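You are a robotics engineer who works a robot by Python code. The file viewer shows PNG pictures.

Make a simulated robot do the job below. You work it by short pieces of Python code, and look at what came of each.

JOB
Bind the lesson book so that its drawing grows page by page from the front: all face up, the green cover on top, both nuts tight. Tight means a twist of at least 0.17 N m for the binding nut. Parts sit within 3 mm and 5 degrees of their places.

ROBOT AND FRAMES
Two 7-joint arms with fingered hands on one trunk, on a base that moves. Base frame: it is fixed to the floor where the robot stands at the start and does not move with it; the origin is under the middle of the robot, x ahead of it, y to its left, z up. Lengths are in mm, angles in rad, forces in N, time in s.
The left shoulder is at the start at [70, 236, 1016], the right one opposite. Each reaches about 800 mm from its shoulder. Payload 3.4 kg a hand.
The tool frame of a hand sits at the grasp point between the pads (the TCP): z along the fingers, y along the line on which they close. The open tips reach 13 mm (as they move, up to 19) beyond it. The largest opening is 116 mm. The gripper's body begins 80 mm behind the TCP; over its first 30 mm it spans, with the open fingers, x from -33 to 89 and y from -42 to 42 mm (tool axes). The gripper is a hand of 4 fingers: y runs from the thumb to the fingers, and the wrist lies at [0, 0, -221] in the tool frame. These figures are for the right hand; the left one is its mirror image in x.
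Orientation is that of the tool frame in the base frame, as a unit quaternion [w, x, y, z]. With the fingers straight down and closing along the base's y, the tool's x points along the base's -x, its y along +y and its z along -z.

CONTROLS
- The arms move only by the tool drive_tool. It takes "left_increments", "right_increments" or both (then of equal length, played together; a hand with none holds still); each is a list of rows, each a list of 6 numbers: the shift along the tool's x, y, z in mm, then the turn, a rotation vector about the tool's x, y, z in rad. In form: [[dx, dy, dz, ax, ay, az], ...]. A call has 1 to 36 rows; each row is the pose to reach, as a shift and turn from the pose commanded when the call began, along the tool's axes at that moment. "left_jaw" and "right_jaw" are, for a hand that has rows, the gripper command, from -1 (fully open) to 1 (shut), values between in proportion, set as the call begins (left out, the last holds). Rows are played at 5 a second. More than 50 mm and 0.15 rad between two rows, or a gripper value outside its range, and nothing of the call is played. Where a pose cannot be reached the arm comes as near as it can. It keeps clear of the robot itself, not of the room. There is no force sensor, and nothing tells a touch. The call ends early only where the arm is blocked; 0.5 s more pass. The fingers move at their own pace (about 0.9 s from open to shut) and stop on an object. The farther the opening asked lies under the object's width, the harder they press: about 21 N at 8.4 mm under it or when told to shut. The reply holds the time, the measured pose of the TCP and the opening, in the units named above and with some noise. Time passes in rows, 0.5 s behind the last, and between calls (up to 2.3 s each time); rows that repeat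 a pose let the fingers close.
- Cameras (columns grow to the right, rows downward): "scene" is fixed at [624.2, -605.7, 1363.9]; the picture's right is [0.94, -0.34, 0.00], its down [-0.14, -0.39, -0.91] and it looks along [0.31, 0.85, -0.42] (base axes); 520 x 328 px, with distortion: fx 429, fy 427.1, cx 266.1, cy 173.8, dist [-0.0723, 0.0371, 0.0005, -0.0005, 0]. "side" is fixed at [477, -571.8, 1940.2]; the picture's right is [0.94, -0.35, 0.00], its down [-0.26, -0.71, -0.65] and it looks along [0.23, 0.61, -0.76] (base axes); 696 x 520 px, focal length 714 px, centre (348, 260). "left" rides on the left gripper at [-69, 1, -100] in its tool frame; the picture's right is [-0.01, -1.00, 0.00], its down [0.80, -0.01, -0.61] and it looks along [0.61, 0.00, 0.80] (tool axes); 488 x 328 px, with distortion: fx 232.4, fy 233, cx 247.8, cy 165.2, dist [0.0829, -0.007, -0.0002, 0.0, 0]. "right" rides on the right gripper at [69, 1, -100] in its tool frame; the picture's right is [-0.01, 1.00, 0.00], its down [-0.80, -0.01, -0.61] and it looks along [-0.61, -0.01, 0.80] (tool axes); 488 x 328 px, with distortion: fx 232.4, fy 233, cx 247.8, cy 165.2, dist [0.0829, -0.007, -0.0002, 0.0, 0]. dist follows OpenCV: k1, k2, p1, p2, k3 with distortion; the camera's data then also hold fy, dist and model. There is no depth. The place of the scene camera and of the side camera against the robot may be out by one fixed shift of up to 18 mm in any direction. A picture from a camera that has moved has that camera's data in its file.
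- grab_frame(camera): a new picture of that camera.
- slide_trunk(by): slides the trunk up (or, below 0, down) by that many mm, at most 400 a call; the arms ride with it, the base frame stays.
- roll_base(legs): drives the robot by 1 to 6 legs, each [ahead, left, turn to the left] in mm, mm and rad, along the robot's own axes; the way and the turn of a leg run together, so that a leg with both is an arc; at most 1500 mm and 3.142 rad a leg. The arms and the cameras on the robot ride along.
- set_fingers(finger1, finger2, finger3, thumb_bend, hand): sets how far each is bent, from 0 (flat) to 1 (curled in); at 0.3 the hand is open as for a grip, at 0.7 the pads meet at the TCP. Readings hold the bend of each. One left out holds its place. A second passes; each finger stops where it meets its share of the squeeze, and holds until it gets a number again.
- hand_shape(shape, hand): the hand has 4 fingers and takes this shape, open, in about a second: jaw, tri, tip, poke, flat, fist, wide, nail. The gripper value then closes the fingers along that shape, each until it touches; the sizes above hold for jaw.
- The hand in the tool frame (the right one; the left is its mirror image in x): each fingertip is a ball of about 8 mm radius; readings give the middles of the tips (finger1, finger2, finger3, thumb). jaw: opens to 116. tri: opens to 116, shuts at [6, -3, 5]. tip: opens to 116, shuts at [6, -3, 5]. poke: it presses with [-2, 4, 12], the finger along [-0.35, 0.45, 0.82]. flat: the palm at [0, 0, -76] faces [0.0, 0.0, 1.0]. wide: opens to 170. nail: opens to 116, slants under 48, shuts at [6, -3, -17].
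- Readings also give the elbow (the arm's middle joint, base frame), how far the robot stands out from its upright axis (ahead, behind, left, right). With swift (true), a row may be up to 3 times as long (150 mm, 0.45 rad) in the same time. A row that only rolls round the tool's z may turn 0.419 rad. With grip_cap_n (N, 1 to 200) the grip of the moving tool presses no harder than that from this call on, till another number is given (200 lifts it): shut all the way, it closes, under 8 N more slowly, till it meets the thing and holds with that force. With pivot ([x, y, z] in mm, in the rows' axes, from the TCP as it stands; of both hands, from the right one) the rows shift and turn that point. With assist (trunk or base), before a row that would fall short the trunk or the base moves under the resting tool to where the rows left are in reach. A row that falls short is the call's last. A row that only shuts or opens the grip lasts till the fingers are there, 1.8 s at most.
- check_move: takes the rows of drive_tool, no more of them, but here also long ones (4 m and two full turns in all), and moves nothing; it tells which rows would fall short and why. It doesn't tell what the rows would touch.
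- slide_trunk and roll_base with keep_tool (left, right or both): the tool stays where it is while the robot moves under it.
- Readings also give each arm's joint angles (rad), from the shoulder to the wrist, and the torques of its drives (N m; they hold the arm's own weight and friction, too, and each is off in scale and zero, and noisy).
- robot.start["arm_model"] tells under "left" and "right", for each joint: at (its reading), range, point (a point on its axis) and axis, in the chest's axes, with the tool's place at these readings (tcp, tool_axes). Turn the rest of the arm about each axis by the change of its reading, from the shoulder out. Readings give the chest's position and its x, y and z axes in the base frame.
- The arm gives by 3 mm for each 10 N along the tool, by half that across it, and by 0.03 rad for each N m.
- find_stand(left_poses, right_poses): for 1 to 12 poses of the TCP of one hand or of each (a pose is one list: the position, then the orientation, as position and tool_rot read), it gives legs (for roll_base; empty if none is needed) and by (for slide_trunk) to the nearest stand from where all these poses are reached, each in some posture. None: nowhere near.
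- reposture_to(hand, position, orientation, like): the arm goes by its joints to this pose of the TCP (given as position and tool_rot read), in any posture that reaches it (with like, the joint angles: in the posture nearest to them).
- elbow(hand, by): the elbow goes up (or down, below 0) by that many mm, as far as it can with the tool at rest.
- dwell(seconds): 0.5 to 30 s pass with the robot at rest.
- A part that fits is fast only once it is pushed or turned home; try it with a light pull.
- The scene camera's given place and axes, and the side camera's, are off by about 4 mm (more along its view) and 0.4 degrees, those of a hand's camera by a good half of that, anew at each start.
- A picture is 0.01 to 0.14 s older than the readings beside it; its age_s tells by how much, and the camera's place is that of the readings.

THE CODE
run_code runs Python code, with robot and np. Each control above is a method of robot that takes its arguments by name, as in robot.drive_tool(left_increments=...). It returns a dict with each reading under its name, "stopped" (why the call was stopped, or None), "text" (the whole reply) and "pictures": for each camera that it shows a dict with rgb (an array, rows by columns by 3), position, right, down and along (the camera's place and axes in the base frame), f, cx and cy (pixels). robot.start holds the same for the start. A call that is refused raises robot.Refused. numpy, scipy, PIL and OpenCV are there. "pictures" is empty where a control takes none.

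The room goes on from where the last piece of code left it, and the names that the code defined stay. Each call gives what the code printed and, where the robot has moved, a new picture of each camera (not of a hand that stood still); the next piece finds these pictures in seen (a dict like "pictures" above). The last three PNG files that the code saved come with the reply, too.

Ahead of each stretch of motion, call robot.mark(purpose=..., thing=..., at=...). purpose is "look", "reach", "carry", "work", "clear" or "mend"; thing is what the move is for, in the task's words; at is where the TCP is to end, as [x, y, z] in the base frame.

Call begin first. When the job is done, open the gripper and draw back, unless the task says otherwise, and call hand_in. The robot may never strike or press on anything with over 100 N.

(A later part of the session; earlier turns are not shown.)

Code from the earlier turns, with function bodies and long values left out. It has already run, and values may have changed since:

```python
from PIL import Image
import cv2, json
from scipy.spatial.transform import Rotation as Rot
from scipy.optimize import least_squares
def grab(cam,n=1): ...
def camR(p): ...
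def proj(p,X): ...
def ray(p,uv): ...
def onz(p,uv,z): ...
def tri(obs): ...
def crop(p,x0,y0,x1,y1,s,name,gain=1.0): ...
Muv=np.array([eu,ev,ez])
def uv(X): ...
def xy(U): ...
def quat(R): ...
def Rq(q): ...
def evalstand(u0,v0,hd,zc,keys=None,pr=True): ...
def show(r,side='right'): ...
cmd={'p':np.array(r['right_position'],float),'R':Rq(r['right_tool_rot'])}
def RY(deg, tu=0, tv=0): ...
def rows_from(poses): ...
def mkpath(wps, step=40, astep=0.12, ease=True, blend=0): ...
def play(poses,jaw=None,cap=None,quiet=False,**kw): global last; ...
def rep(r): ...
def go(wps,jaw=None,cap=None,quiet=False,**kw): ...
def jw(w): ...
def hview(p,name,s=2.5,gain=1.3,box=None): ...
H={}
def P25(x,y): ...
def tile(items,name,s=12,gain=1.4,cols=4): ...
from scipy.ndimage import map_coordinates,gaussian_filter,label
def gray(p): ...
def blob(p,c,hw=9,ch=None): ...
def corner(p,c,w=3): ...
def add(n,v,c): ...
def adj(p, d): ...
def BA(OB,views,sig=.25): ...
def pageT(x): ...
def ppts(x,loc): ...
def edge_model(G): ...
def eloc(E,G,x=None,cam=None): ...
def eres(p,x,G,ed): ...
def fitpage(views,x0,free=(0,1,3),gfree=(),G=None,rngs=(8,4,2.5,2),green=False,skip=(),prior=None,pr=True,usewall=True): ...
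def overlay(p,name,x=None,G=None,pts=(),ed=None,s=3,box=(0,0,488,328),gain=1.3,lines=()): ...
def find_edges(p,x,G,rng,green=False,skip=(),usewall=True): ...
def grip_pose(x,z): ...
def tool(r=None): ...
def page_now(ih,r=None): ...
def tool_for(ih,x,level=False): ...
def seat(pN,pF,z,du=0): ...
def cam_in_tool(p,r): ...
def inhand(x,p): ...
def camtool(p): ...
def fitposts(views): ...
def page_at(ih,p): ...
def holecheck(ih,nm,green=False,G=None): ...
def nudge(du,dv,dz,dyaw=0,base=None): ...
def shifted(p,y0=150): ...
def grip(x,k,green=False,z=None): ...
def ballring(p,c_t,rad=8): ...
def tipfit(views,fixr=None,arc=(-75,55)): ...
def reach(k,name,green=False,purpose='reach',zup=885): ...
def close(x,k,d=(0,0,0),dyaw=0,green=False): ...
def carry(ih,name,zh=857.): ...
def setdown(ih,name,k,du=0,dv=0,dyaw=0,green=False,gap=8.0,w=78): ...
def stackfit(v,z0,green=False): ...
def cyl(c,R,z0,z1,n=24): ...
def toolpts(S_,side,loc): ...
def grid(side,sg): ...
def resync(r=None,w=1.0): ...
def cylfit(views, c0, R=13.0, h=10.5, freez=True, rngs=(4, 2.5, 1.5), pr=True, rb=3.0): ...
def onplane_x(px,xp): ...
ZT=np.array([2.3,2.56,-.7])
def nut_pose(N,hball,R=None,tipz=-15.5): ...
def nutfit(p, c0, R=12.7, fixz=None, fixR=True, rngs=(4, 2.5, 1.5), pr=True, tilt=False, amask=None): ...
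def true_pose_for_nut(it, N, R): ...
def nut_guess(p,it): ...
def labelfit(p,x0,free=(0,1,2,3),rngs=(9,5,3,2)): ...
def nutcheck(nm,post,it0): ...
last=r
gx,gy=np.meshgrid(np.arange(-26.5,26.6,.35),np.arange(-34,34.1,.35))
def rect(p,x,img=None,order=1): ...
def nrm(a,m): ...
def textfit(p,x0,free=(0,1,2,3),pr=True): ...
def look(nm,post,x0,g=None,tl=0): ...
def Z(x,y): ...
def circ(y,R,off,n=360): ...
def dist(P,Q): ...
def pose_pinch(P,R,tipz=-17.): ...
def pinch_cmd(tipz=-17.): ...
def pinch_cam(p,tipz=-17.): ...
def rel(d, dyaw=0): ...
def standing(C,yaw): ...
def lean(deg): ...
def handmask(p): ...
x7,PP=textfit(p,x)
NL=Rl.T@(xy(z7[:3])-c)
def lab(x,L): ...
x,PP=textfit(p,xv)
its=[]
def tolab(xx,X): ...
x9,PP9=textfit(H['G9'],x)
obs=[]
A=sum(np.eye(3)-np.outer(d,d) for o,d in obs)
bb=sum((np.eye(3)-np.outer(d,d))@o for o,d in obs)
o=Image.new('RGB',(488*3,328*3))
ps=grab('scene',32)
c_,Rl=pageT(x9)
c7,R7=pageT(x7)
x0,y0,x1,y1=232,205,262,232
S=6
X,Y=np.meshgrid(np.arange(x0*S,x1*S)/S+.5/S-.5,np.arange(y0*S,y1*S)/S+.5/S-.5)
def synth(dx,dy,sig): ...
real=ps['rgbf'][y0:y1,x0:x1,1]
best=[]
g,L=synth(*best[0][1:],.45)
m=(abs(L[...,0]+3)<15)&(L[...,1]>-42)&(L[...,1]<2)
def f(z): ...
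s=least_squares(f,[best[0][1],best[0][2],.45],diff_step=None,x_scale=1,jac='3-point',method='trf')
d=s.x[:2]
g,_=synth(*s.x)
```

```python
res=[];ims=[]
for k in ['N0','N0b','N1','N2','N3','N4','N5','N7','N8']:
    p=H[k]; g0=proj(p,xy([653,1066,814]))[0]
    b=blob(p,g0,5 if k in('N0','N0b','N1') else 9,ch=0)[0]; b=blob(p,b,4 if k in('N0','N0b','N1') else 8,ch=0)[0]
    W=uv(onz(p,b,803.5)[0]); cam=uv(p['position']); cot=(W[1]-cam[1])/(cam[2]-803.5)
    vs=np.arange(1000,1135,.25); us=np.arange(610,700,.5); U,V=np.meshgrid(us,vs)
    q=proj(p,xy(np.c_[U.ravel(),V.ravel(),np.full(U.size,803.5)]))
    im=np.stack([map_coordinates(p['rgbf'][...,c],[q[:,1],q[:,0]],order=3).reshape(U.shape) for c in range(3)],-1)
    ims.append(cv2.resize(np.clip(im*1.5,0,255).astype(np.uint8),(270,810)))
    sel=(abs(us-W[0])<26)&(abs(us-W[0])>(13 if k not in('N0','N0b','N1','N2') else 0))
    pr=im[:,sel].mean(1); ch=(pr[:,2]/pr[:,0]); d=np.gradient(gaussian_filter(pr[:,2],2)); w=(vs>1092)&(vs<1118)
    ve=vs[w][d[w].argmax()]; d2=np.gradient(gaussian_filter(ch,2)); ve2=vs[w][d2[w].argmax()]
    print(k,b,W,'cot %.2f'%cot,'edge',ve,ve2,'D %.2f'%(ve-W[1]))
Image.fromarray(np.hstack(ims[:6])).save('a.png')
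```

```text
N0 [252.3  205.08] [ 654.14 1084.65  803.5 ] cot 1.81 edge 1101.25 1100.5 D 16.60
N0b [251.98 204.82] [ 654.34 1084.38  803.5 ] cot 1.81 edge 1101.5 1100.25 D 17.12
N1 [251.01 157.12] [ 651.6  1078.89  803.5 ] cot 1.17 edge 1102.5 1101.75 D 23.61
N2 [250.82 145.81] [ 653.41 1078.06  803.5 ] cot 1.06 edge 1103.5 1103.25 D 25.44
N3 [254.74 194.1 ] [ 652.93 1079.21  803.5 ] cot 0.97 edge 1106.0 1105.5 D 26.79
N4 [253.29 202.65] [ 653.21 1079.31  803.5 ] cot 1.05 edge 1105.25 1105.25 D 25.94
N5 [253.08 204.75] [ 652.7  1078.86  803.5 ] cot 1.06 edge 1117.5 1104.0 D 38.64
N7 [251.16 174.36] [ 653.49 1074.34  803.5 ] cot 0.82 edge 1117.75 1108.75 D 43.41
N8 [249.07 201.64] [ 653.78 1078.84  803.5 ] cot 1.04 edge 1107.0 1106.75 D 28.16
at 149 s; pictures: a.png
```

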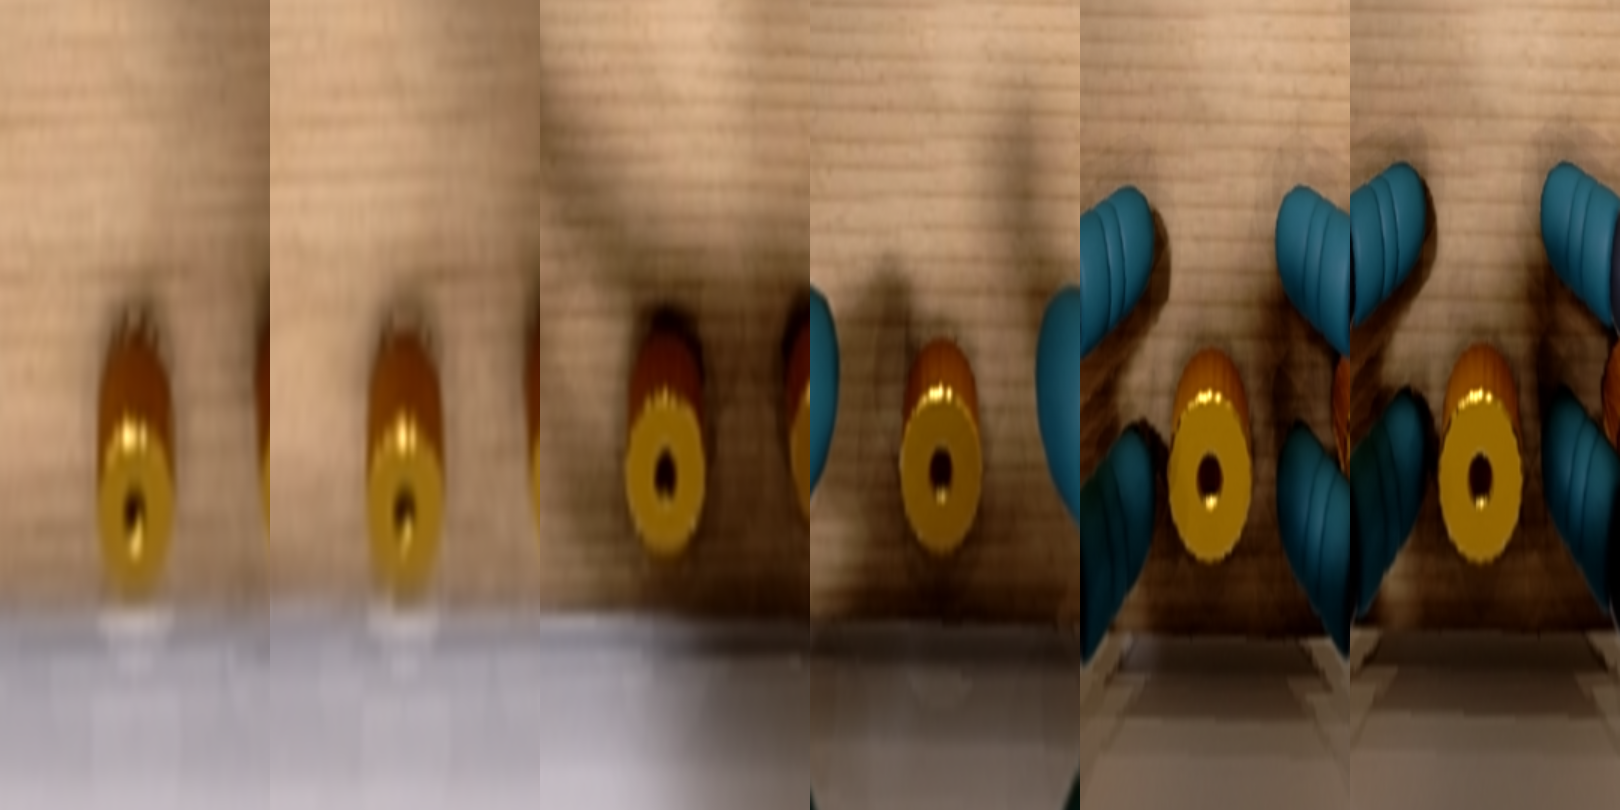

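```python
HN=12.4; NL=np.array([-.8,20.9,HN])
def tooln(p,U):
    t,R=camtool(p);return R.T@(xy(U)-t)-ZT
print('now',tooln(H['G9'],lab(x9,NL)),'cmd',uv(cmd['p']))
robot.mark(purpose='mend',thing='binding nut',at=[float(a) for a in nudge(0,0,-5.3)[0]])
play([nudge(0,0,-3),nudge(0,0,-5.3)])
p=H['G10']=grab('right',8); x,PP=textfit(p,x9); print('nut in tool',tooln(p,lab(x,NL)),'bore pred',proj(p,xy(lab(x,NL)))[0],'seen',blob(p,proj(p,xy(lab(x,NL)))[0],9,ch=1), last['right_fingertips'])
hview(p,'a.png',s=4,gain=1.7,box=(110,90,390,280))
```

```text
now [-19.32   0.54 -16.82] cmd [637.55 673.71 837.2 ]
t 149.8 stop None ["right joints allow a turn about the tool's z of: [3.316, -2.618]"] | uvz [636.68 673.06 833.7 ] err [-0.87 -0.65  1.8 ] rerr [ 0.2  -0.11  0.15] w 34.6 elbow [ 904.  549. 1136.]
    q [1.293, 1.257, -1.761, 2.438, 1.157, -1.351, -0.333] tau [4.16, 1.61, 2.17, 1.67, 0.34, 0.35, 0.18] chest z 1168.2
text fit [635.19 670.66 842.17   0.49   0.     0.  ] res 0.069 seen 0.58
nut in tool [-19.58   0.46 -20.35] bore pred [252.78 206.82] seen (array([252.95, 207.1 ]), np.float64(5.8784791416511615)) [[20.0, 25.2, -16.9], [-18.0, 25.3, -16.5], [-18.8, -24.6, -16.4], [19.0, -25.2, -17.1]]
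at 150 s; pictures: scene, right, side, a.png
```

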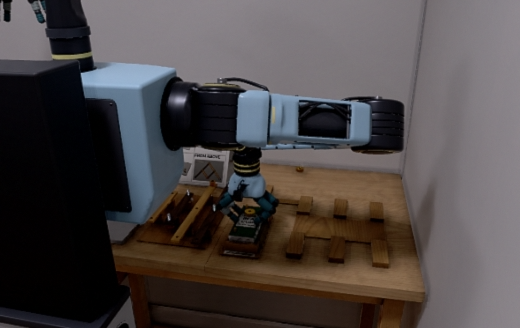

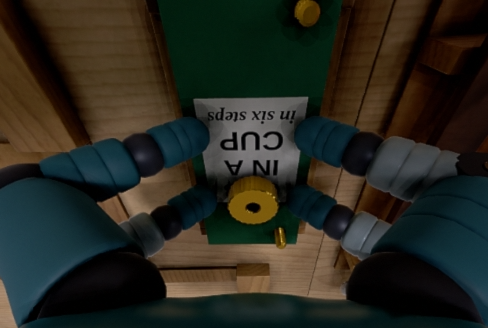

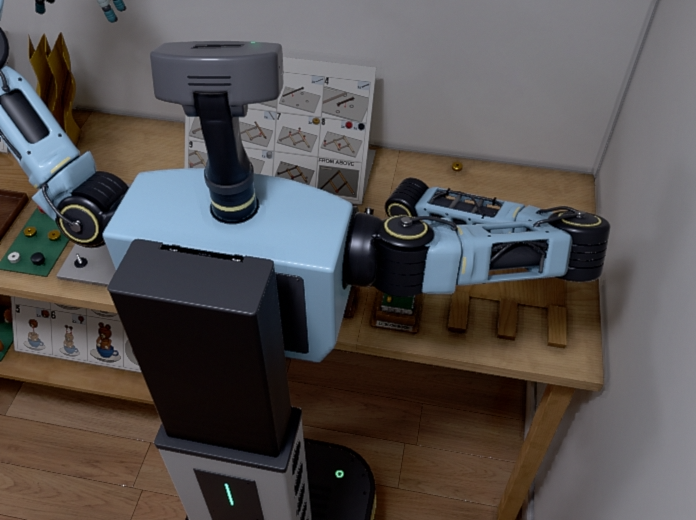

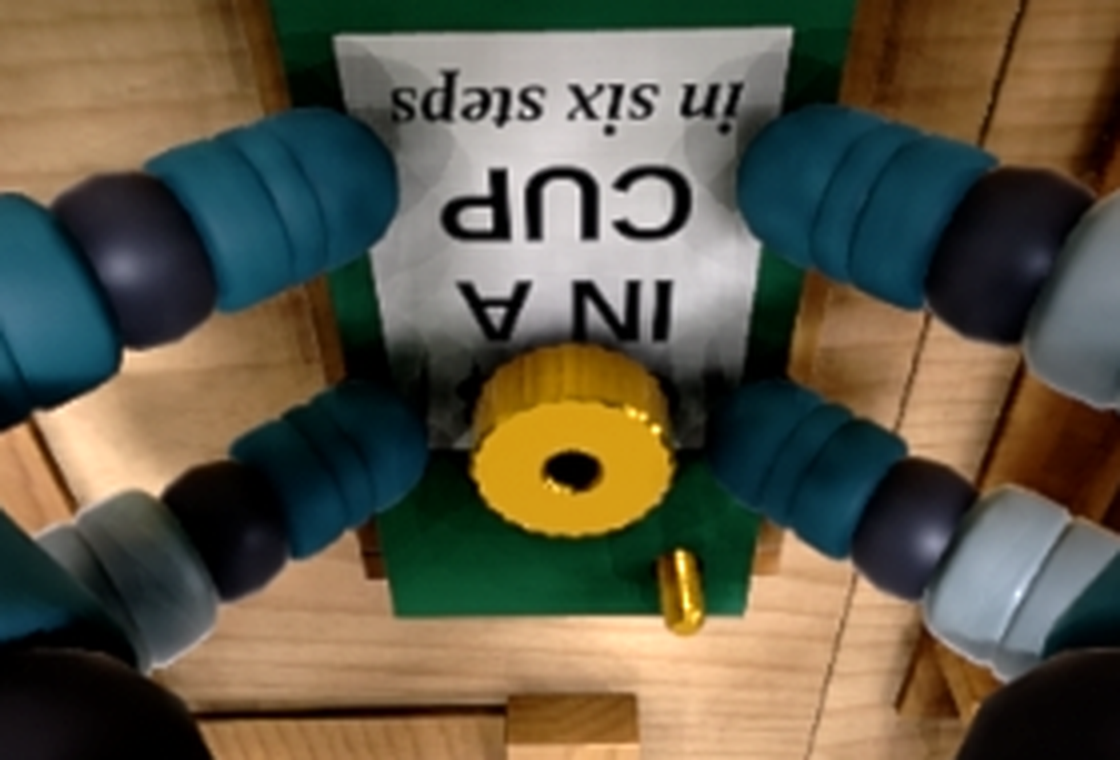

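```python
robot.mark(purpose='mend',thing='binding nut',at=[float(a) for a in cmd['p']])
play([nudge(0,0,0)]*4,jaw=1,cap=12); print(last['right_fingertips'])
if abs(last['right_fingertips'][1][1]-last['right_fingertips'][2][1])>37:
    last=robot.dwell(seconds=.5); print(last['right_fingertips'])
p=H['G11']=grab('right',8); x,PP=textfit(p,x); print('nut in tool',tooln(p,lab(x,NL)),'bore pred',proj(p,xy(lab(x,NL)))[0],'seen',blob(p,proj(p,xy(lab(x,NL)))[0],9,ch=1))
z,it,M=nutfit(p,lab(x,NL),R=12.2,fixz=lab(x,NL)[2],fixR=False,tilt=True); print('nut - NL',z[:3]-lab(x,NL))
overlay(p,'a.png',pts=list(M[0])+list(M[1])+[xy(PP['F'])],s=4,box=(110,60,390,280),gain=1.8)
```

```text
t 151.3 stop None ["right joints allow a turn about the tool's z of: [3.316, -2.618]"] | uvz [636.5  673.54 831.5 ] err [-1.05 -0.17 -0.4 ] rerr [ 0.2  -0.11  0.15] w 4.9 elbow [ 904.  549. 1136.]
    q [1.292, 1.257, -1.761, 2.438, 1.154, -1.349, -0.332] tau [5.1, 1.98, 2.74, 1.63, 0.32, 0.13, 0.16] chest z 1168.1
[[19.4, 6.6, -16.6], [-19.1, 18.5, -18.2], [-18.8, -18.9, -17.8], [18.7, -6.1, -16.8]]
[[18.4, 5.9, -18.6], [-19.7, 17.4, -18.0], [-18.8, -17.7, -18.2], [18.9, -5.3, -19.3]]
text fit [636.61 669.14 842.46   0.46   0.     0.  ] res 0.209 seen 0.24
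nut in tool [-19.38   0.97 -21.95] bore pred [253.86 208.99] seen (array([251.82, 209.45]), np.float64(5.954138356951381))
nut [636.8  690.2  854.86  11.99   3.46  -0.7    0.27] res 0.11 [('t', 41), ('b', 17)] true tool axes [-19.55  -0.19 -21.94]
nut - NL [ 1.15  0.17 -0.  ]
at 152 s; pictures: scene, right, side, a.png
```

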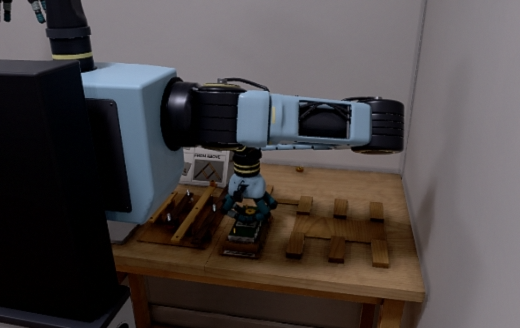

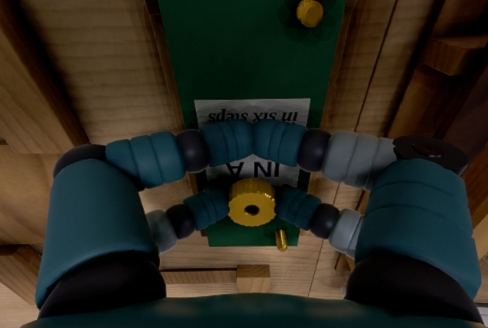

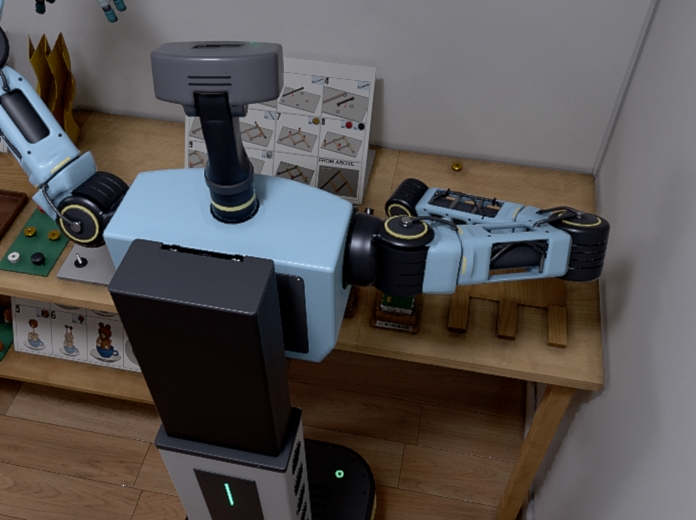

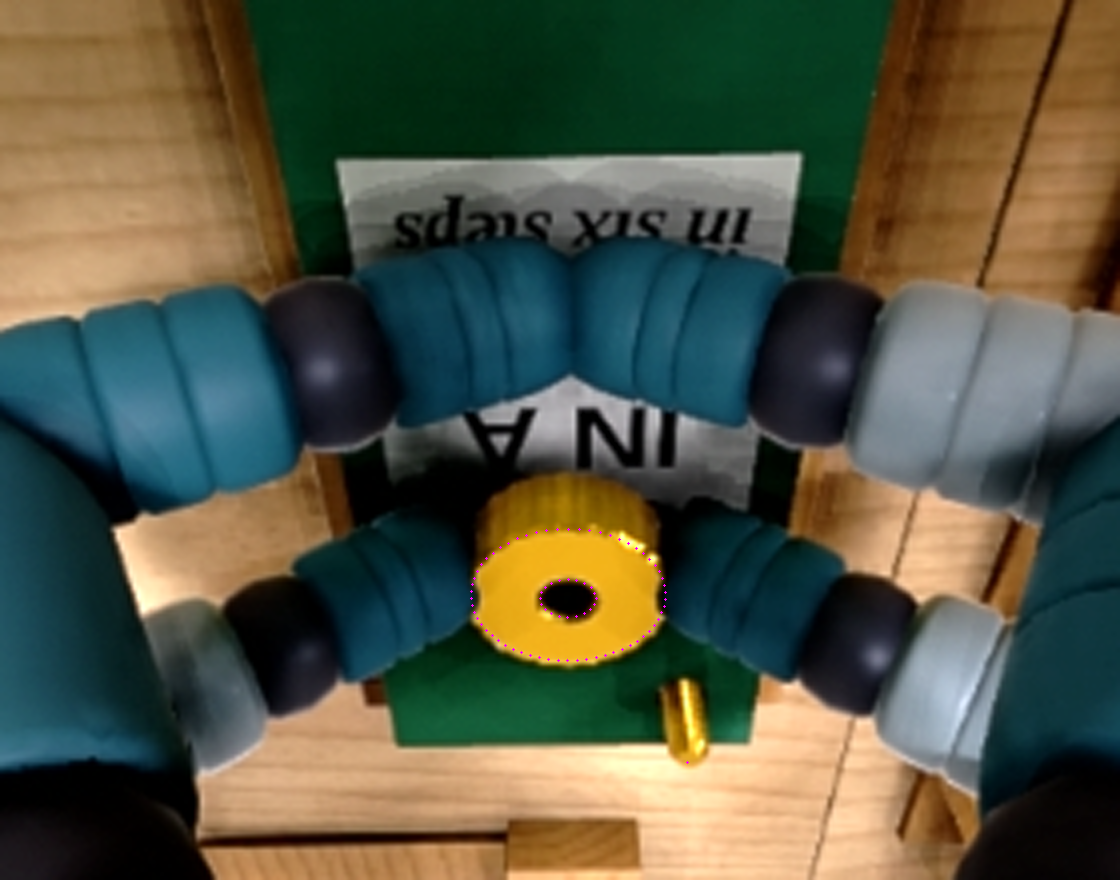

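```python
IT=it.copy(); B0=blob(p,(251.8,209.4),9,ch=1)[0]
d=PP['F']-(z[:3]-[0,0,HN]); print('d',d)
w=[nudge(0,0,7),nudge(0,0,14),nudge(d[0]*.25,d[1]*.25,17),nudge(d[0]*.6,d[1]*.6,17.5),nudge(d[0]*.88,d[1]*.88,17),nudge(d[0],d[1],d[2]+4.5)]
robot.mark(purpose='carry',thing='binding nut',at=[float(a) for a in w[-1][0]])
play(w); print(last['right_fingertips'])
def look2(nm,post,x0,R=12.0,pic='a.png',it0=None):
    p=grab('right',8);H[nm]=p;x,PP=textfit(p,x0)
    g0=nut_guess(p,IT if it0 is None else it0)
    b=blob(p,proj(p,xy(g0))[0],9,ch=1)[0];b=blob(p,b,9,ch=1)[0];g1=uv(onz(p,b,g0[2])[0])
    z,it,M=nutfit(p,g1,R=R,fixz=g0[2],fixR=False,tilt=True,rngs=(5,4,2.5,1.5))
    n=Rot.from_rotvec(np.radians([z[5],z[6],0])).apply([0,0,1.])
    print('bore px',b,'| pinch - tip',nut_guess(p,[-19.25,0,-18])-PP[post],'| nut top - tip',z[:3]-PP[post],'| bottom - tip',z[:3]-HN*n-PP[post])
    cb=PP[post]-[0,0,11.55]
    overlay(p,pic,pts=list(M[0])+list(M[1])+cyl(cb,3,cb[2],cb[2],12),s=4,box=(110,60,390,280),gain=1.8)
    return x,PP,z
x,PP,z=look2('G12','F',x)
```

```text
d [-17.59  35.71  11.55]
t 153.6 stop None ["right joints allow a turn about the tool's z of: [3.316, -2.618]"] | uvz [619.56 708.   850.5 ] err [-0.39 -1.43  2.55] rerr [-0.11 -0.2   0.15] w 5.7 elbow [ 890.  580. 1132.]
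    q [1.33, 1.131, -1.693, 2.328, 1.257, -1.4, -0.339] tau [7.63, 1.83, 4.38, 1.03, 0.31, 0.26, 0.21] chest z 1167.9
[[18.4, 5.9, -18.6], [-19.7, 17.4, -18.0], [-18.8, -17.7, -18.2], [18.9, -5.3, -19.3]]
text fit [635.55 669.94 841.8    0.54   0.     0.  ] res 0.046 seen 0.67
nut [617.19 726.34 870.21  12.05   3.6   -0.1    0.54] res 0.21 [('t', 52), ('b', 20)] true tool axes [-19.67  -0.18 -21.94]
bore px [251.73 209.43] | pinch - tip [-1.04 -0.77 12.91] | nut top - tip [-0.87 -0.35 16.85] | bottom - tip [-0.99 -0.37  4.45]
at 154 s; pictures: scene, right, side, a.png
```

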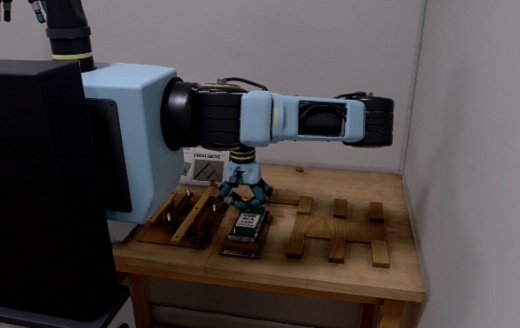

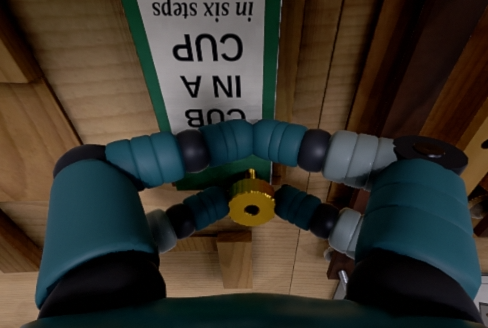

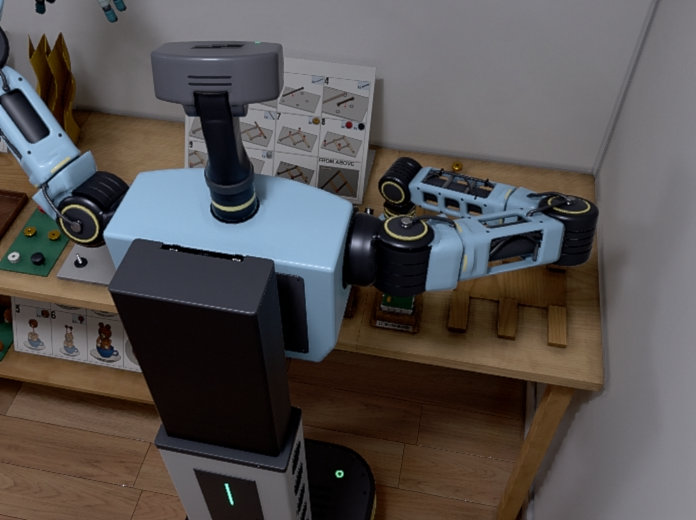

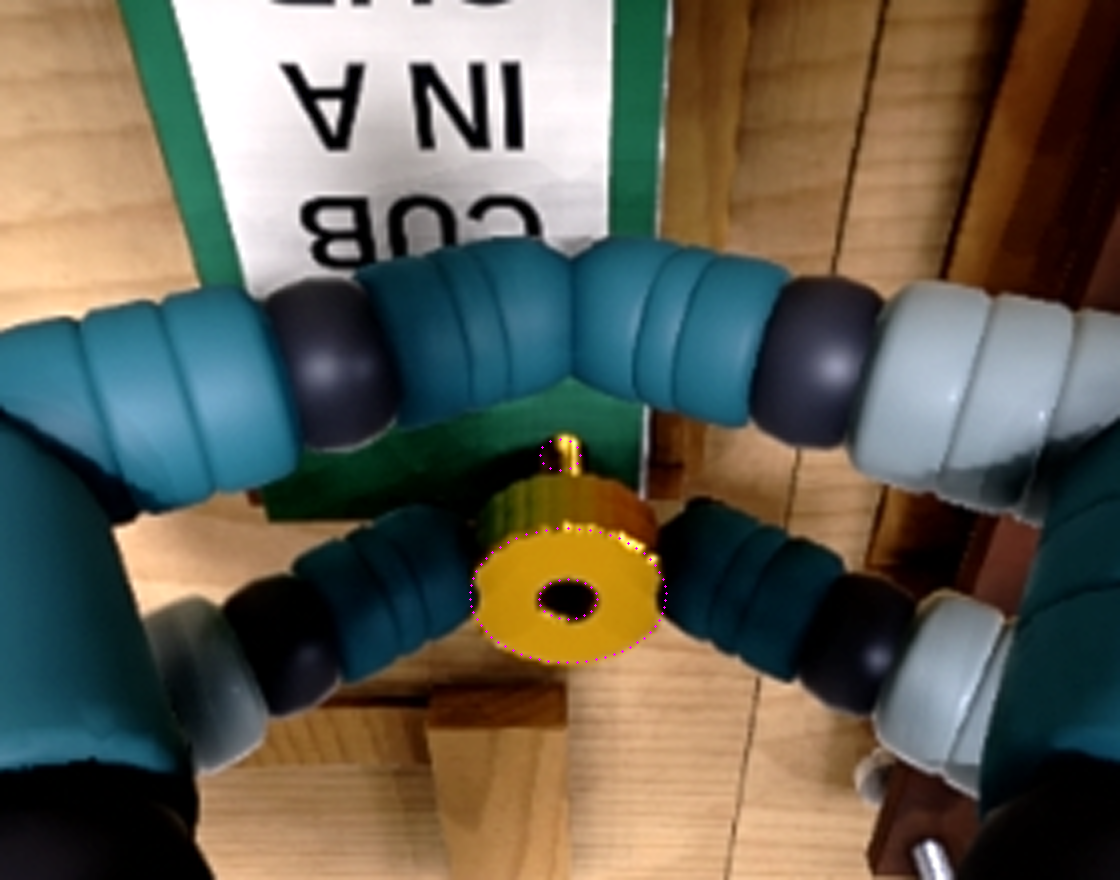

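```python
o=Image.new('RGB',(488*3,328*2))
ks=['G7','G9','G12','cov_hover','G6','cov_set']
for i,k in enumerate(ks):
    p=H[k]; p=p if 'rgb' in p else p['right']; print(k,uv(p['position']).round(1),(Muv@p['along']).round(2))
    o.paste(Image.fromarray(np.clip(p['rgb']*1.8,0,255).astype(np.uint8)),((i%3)*488,(i//3)*328))
o.save('a.png')
ps=seen['scene']; crop(grab('scene',8),130,160,290,270,8,'b.png',gain=1.8)
print(type(H['0']),list(H['0'].keys()))
crop(H['0']['side'],290,200,450,340,7,'c.png',gain=1.5)
```

```text
G7 [636.1 684.7 973.4] [ 0.01 -0.13 -0.99]
G9 [635.9 603.3 937.6] [ 0.01  0.61 -0.79]
G12 [618.2 639.  948.5] [ 0.01  0.61 -0.79]
cov_hover [642.2 589.6 961.6] [-0.01  0.61 -0.79]
G6 [634.3 684.4 971.1] [ 0.01 -0.13 -0.99]
cov_set [639.5 591.2 946.8] [-0.    0.61 -0.8 ]
<class 'dict'> ['position', 'right', 'down', 'along', 'f', 'cx', 'cy', 'fy', 'dist', 'model', 'age_s', 'rgb', 'rgbf']
Traceback (most recent call last):
  File "code100", line 9, in <module>
    crop(H['0']['side'],290,200,450,340,7,'c.png',gain=1.5)
         ~~~~~~^^^^^^^^
KeyError: 'side'
at 154 s; pictures: a.png, b.png
```

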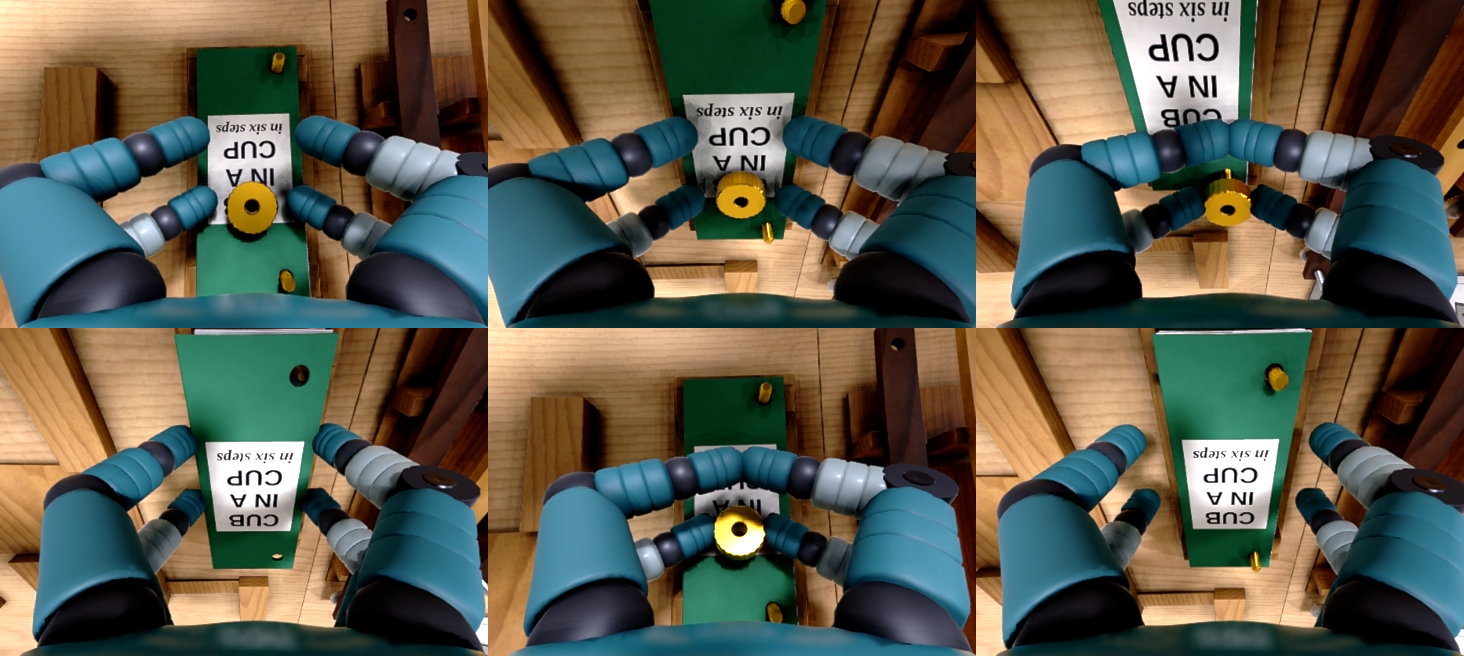

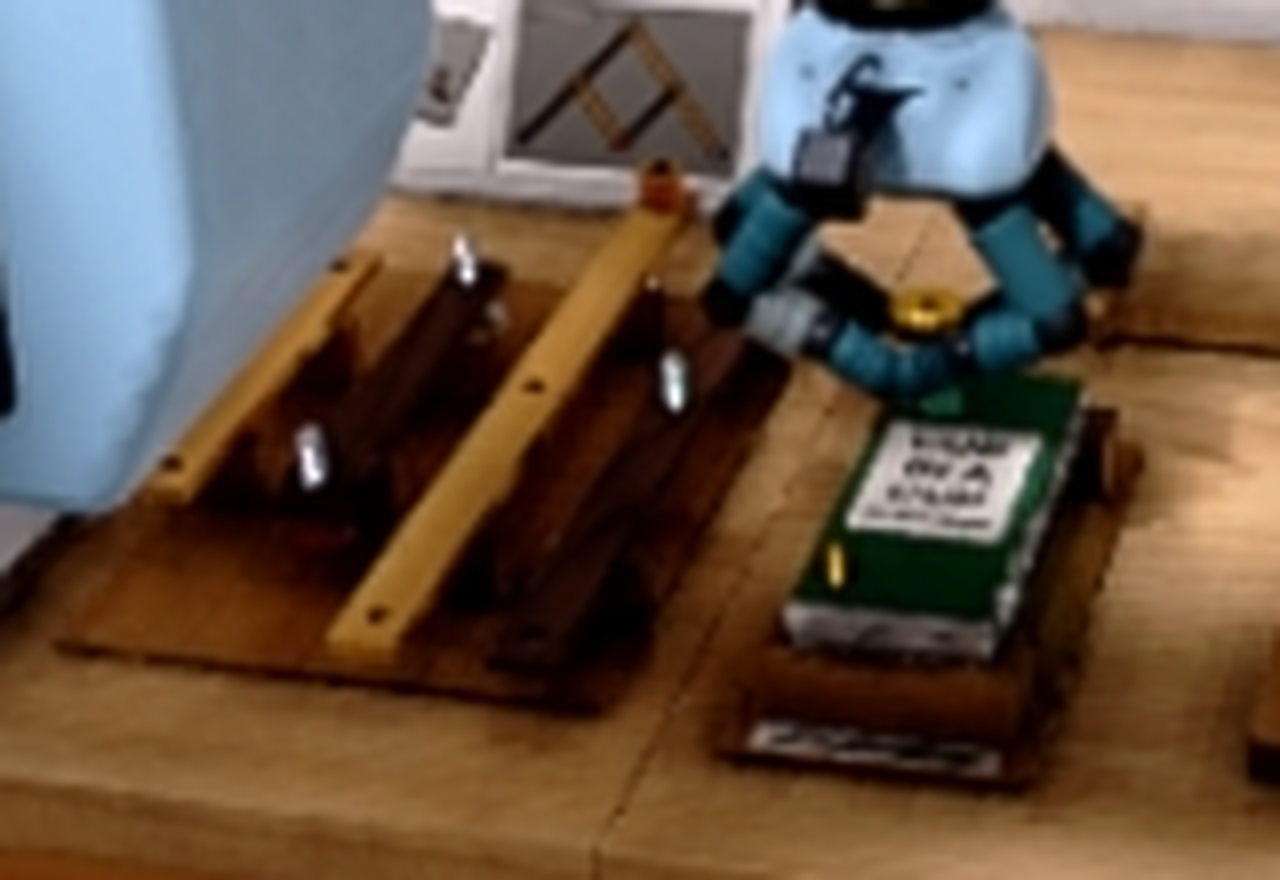

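```python
ps=H['G9s']; off=np.array([4.42,.24])
hb=blob(H['G7'],(410,15),9,ch=0)[0]
X,e=tri([(H['G7'],hb),(ps,np.array([196.1,239.1])+off)]);print('bar hole',uv(X),e)
zb=uv(X)[2]
B=uv(onz(ps,np.array([213.7,210.8])+off,zb)[0]);print('pin base',B)
for h in (10,15,18,20,25):print(h,proj(ps,xy(B+[0,0,h]))[0]-off)
print('bar edge',uv(onz(H['G7'],np.array([[387,5],[393,130]]),zb+2)))
# finger outline in tool axes from the picture: joint balls of the near pair lie at x=19
p=H['G12'];t,R=camtool(p)
for nm,px in [('near dip L',(192,151)),('near dip R',(314,150)),('near pip L',(75,160)),('near pip R',(428,152))]:
    d=R.T@ray(p,np.array(px,float))[0];o=R.T@(p['position']-t)-ZT;k=(19-o[0])/d[0];print(nm,o+k*d)
```

```text
bar hole [538.24 575.13 835.24] [1.4639947550261672, 1.46399475502639]
pin base [538.96 704.64 835.24]
10 [213.51 207.3 ]
15 [213.41 205.54]
18 [213.36 204.48]
20 [213.32 203.77]
25 [213.22 202.  ]
bar edge [[551.07 569.86 837.24]
 [552.1  647.25 837.24]]
near dip L [ 19.   -22.53 -27.66]
near dip R [ 19.    22.97 -27.68]
near pip L [ 19.   -61.22 -32.96]
near pip R [ 19.    61.58 -29.87]
at 154 s; pictures: none, as the robot has not moved
```

```python
ps=grab('scene',24);H['G12s']=ps
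crop(ps,200,170,280,225,14,'a.png',gain=2.0)
P=xy([539,705,850]);its=[];names=[]
for k,p in H.items():
    if 'position' not in p or p['rgb'].shape[1]!=488: continue
    Xc=camR(p)@(P-p['position'])
    if Xc[2]<30: continue
    q=proj(p,P)[0]
    if not(25<q[0]<465 and 25<q[1]<280): continue
    hm=handmask(p)
    if hm[int(q[1])-5:int(q[1])+5,int(q[0])-5:int(q[0])+5].mean()<.5: names.append((k,q.round(),np.round(Xc[2]))); its.append((p,q,24))
print(names)
if its: tile(its[:12],'b.png',s=8,gain=1.6)
sp=robot.start['pictures']['side']; tile([(sp,proj(sp,P)[0],30),(sp,proj(sp,xy([618,725,850]))[0],30)],'c.png',s=10)
```

```text
[('A', array([295., 157.]), np.float64(246.0)), ('F3', array([415., 150.]), np.float64(117.0)), ('F6', array([425., 154.]), np.float64(110.0)), ('F7', array([425., 152.]), np.float64(109.0)), ('G12', array([411., 149.]), np.float64(118.0))]
tile origin 271 133 scale 8.0
tile origin 391 126 scale 8.0
tile origin 401 130 scale 8.0
tile origin 401 128 scale 8.0
tile origin 387 125 scale 8.0
tile origin 330 227 scale 10.0
tile origin 370 226 scale 10.0
at 154 s; pictures: a.png, b.png, c.png
```

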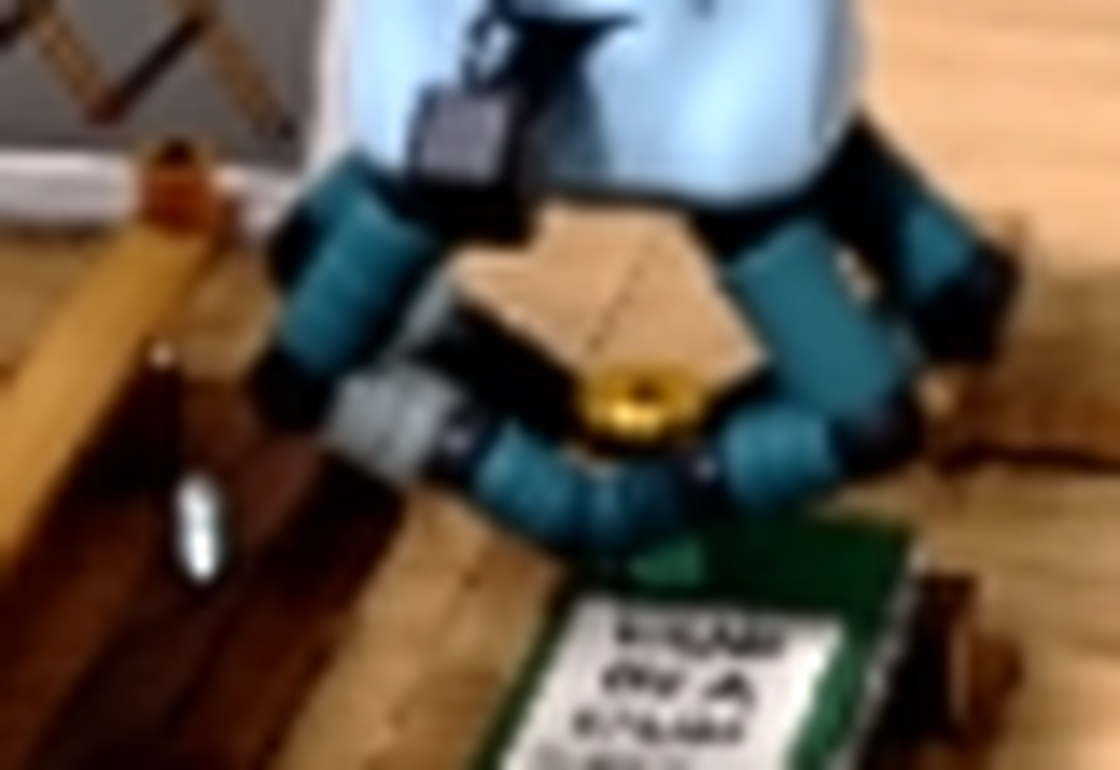

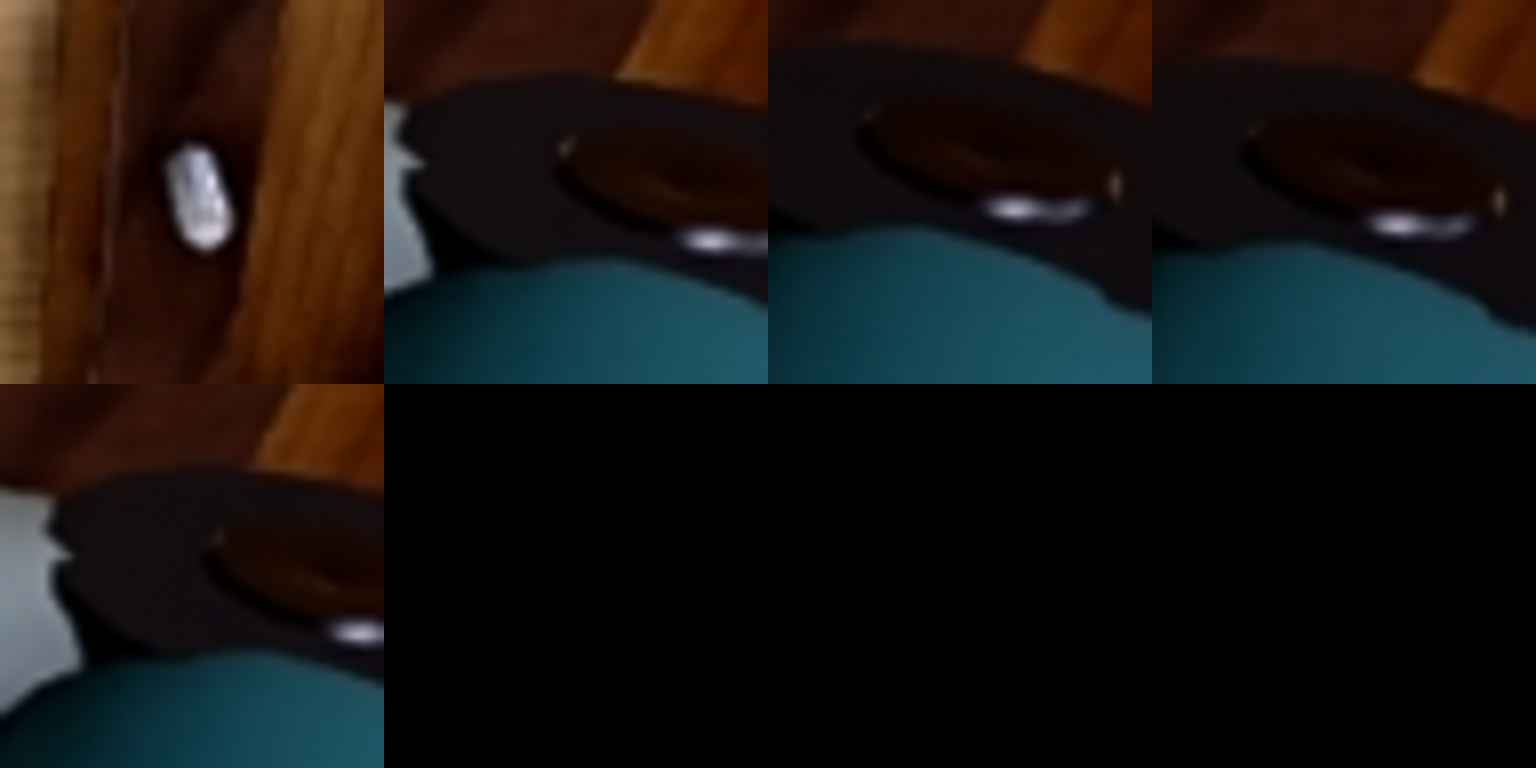

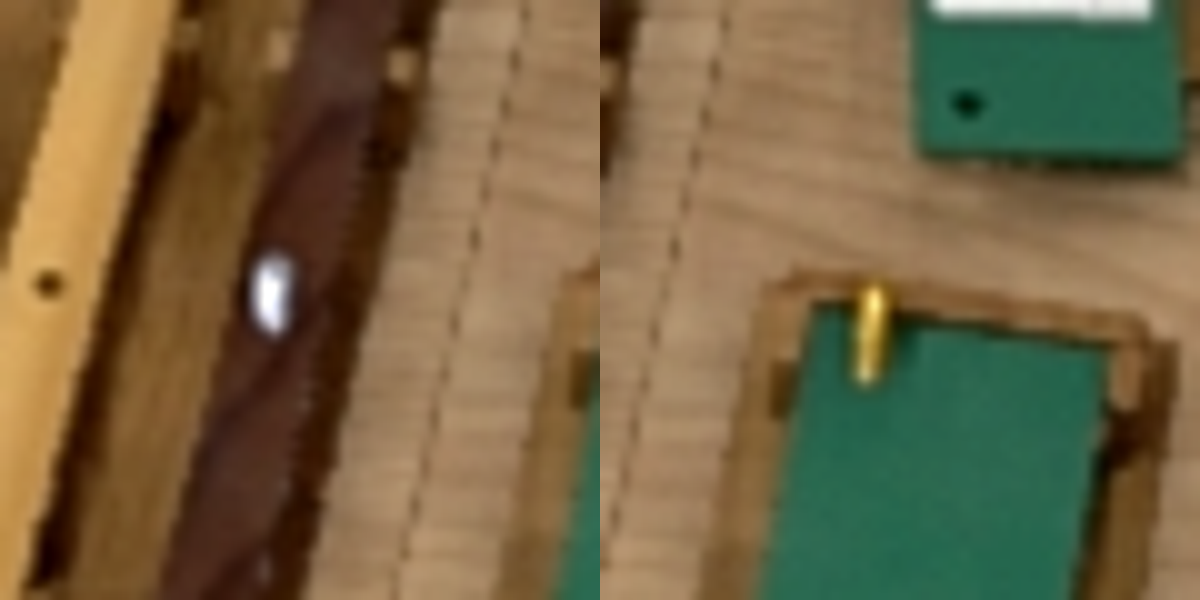

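```python
robot.mark(purpose='carry',thing='binding nut',at=[float(a) for a in nudge(.8,.3,-5)[0]])
play([nudge(.8,.3,-2.5),nudge(.8,.3,-5)]); print(last['right_fingertips'])
x,PP,z=look2('G13','F',x)
```

```text
t 154.6 stop None ["right joints allow a turn about the tool's z of: [3.316, -2.618]"] | uvz [620.97 707.82 842.8 ] err [ 0.22 -1.91 -0.15] rerr [ 0.14 -0.21  0.15] w 5.7 elbow [ 891.  579. 1130.]
    q [1.319, 1.131, -1.7, 2.321, 1.241, -1.389, -0.342] tau [6.23, 1.9, 3.38, 1.68, 0.08, 0.29, 0.29] chest z 1167.9
[[18.4, 5.9, -18.6], [-19.7, 17.4, -18.0], [-18.8, -17.7, -18.2], [18.9, -5.3, -19.3]]
text fit [635.23 668.5  841.98   0.6    0.     0.  ] res 0.048 seen 0.64
nut [617.62 724.84 865.24  11.92   3.33   2.9   -0.26] res 0.18 [('t', 55), ('b', 17)] true tool axes [-19.26  -0.11 -21.94]
bore px [251.74 209.43] | pinch - tip [-0.17 -0.39  7.76] | nut top - tip [-0.07 -0.39 11.7 ] | bottom - tip [-0.01  0.24 -0.68]
at 155 s; pictures: scene, right, side, a.png
```

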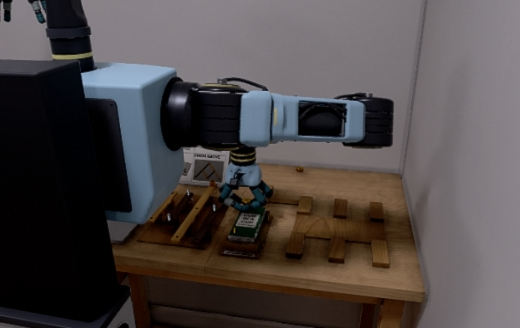

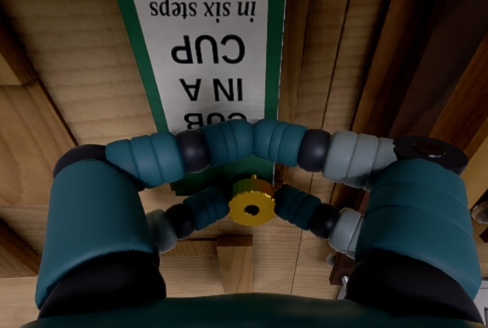

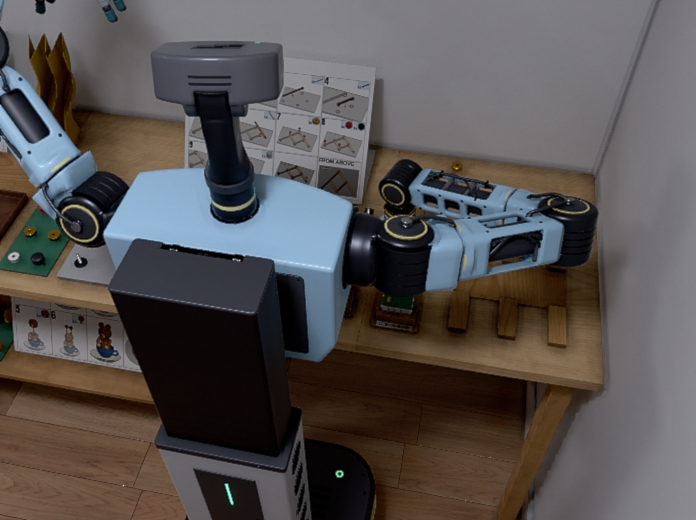

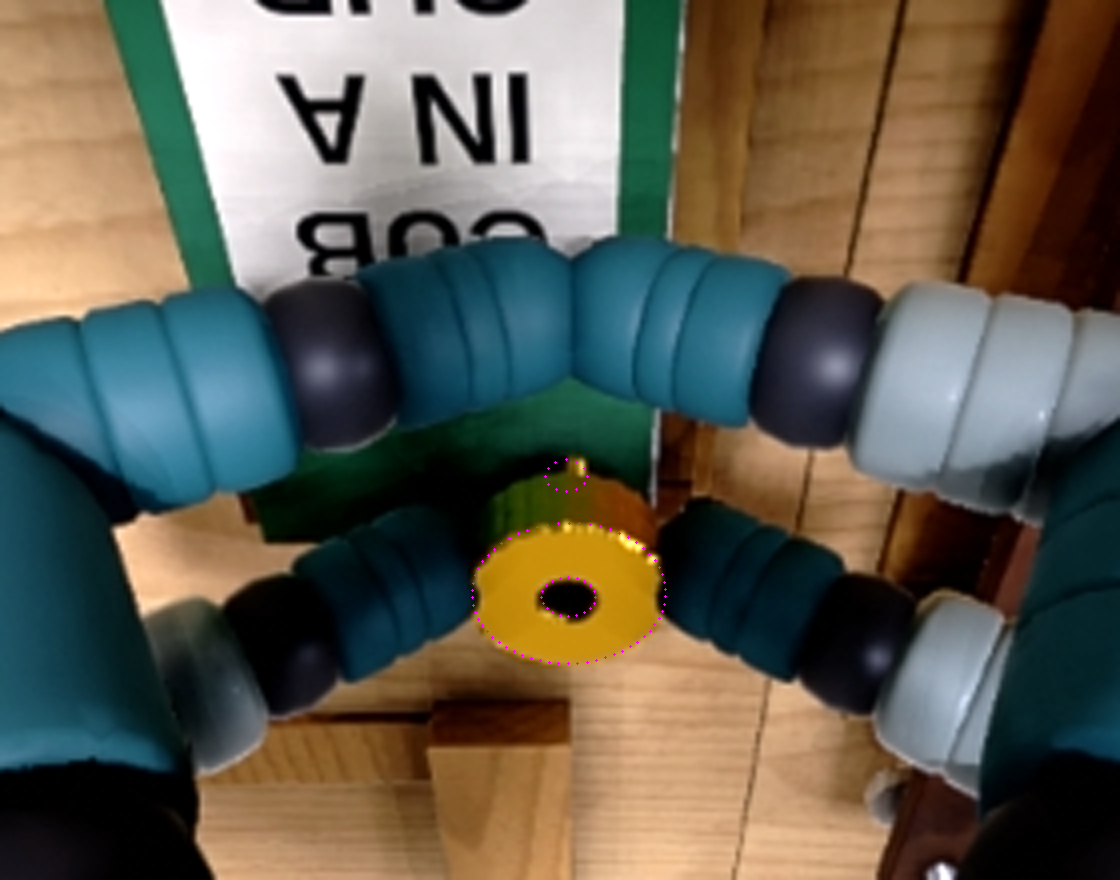

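```python
robot.mark(purpose='carry',thing='binding nut',at=[float(a) for a in nudge(0,.3,-4)[0]])
play([nudge(0,.3,-2),nudge(0,.3,-4)]); print(last['right_fingertips'])
x,PP,z=look2('G14','F',x)
```

```text
t 155.3 stop None ["right joints allow a turn about the tool's z of: [3.316, -2.618]"] | uvz [620.65 708.33 839.7 ] err [-0.1  -1.7   0.75] rerr [ 0.14 -0.21  0.15] w 5.7 elbow [ 891.  580. 1127.]
    q [1.311, 1.131, -1.705, 2.316, 1.23, -1.381, -0.344] tau [6.69, 2.04, 3.97, 1.78, 0.15, 0.3, 0.28] chest z 1167.9
[[18.4, 5.9, -18.6], [-19.7, 17.4, -18.0], [-18.8, -17.7, -18.2], [18.9, -5.3, -19.3]]
text fit [635.75 669.36 842.44   0.45   0.     0.  ] res 0.051 seen 0.61
nut [618.59 725.84 861.61  11.91   3.33   2.83  -0.27] res 0.15 [('t', 55), ('b', 18)] true tool axes [-19.29  -0.06 -21.94]
bore px [251.8 209.4] | pinch - tip [ 0.18 -0.32  3.68] | nut top - tip [ 0.24 -0.29  7.62] | bottom - tip [ 0.3   0.32 -4.77]
at 155 s; pictures: scene, right, side, a.png
```

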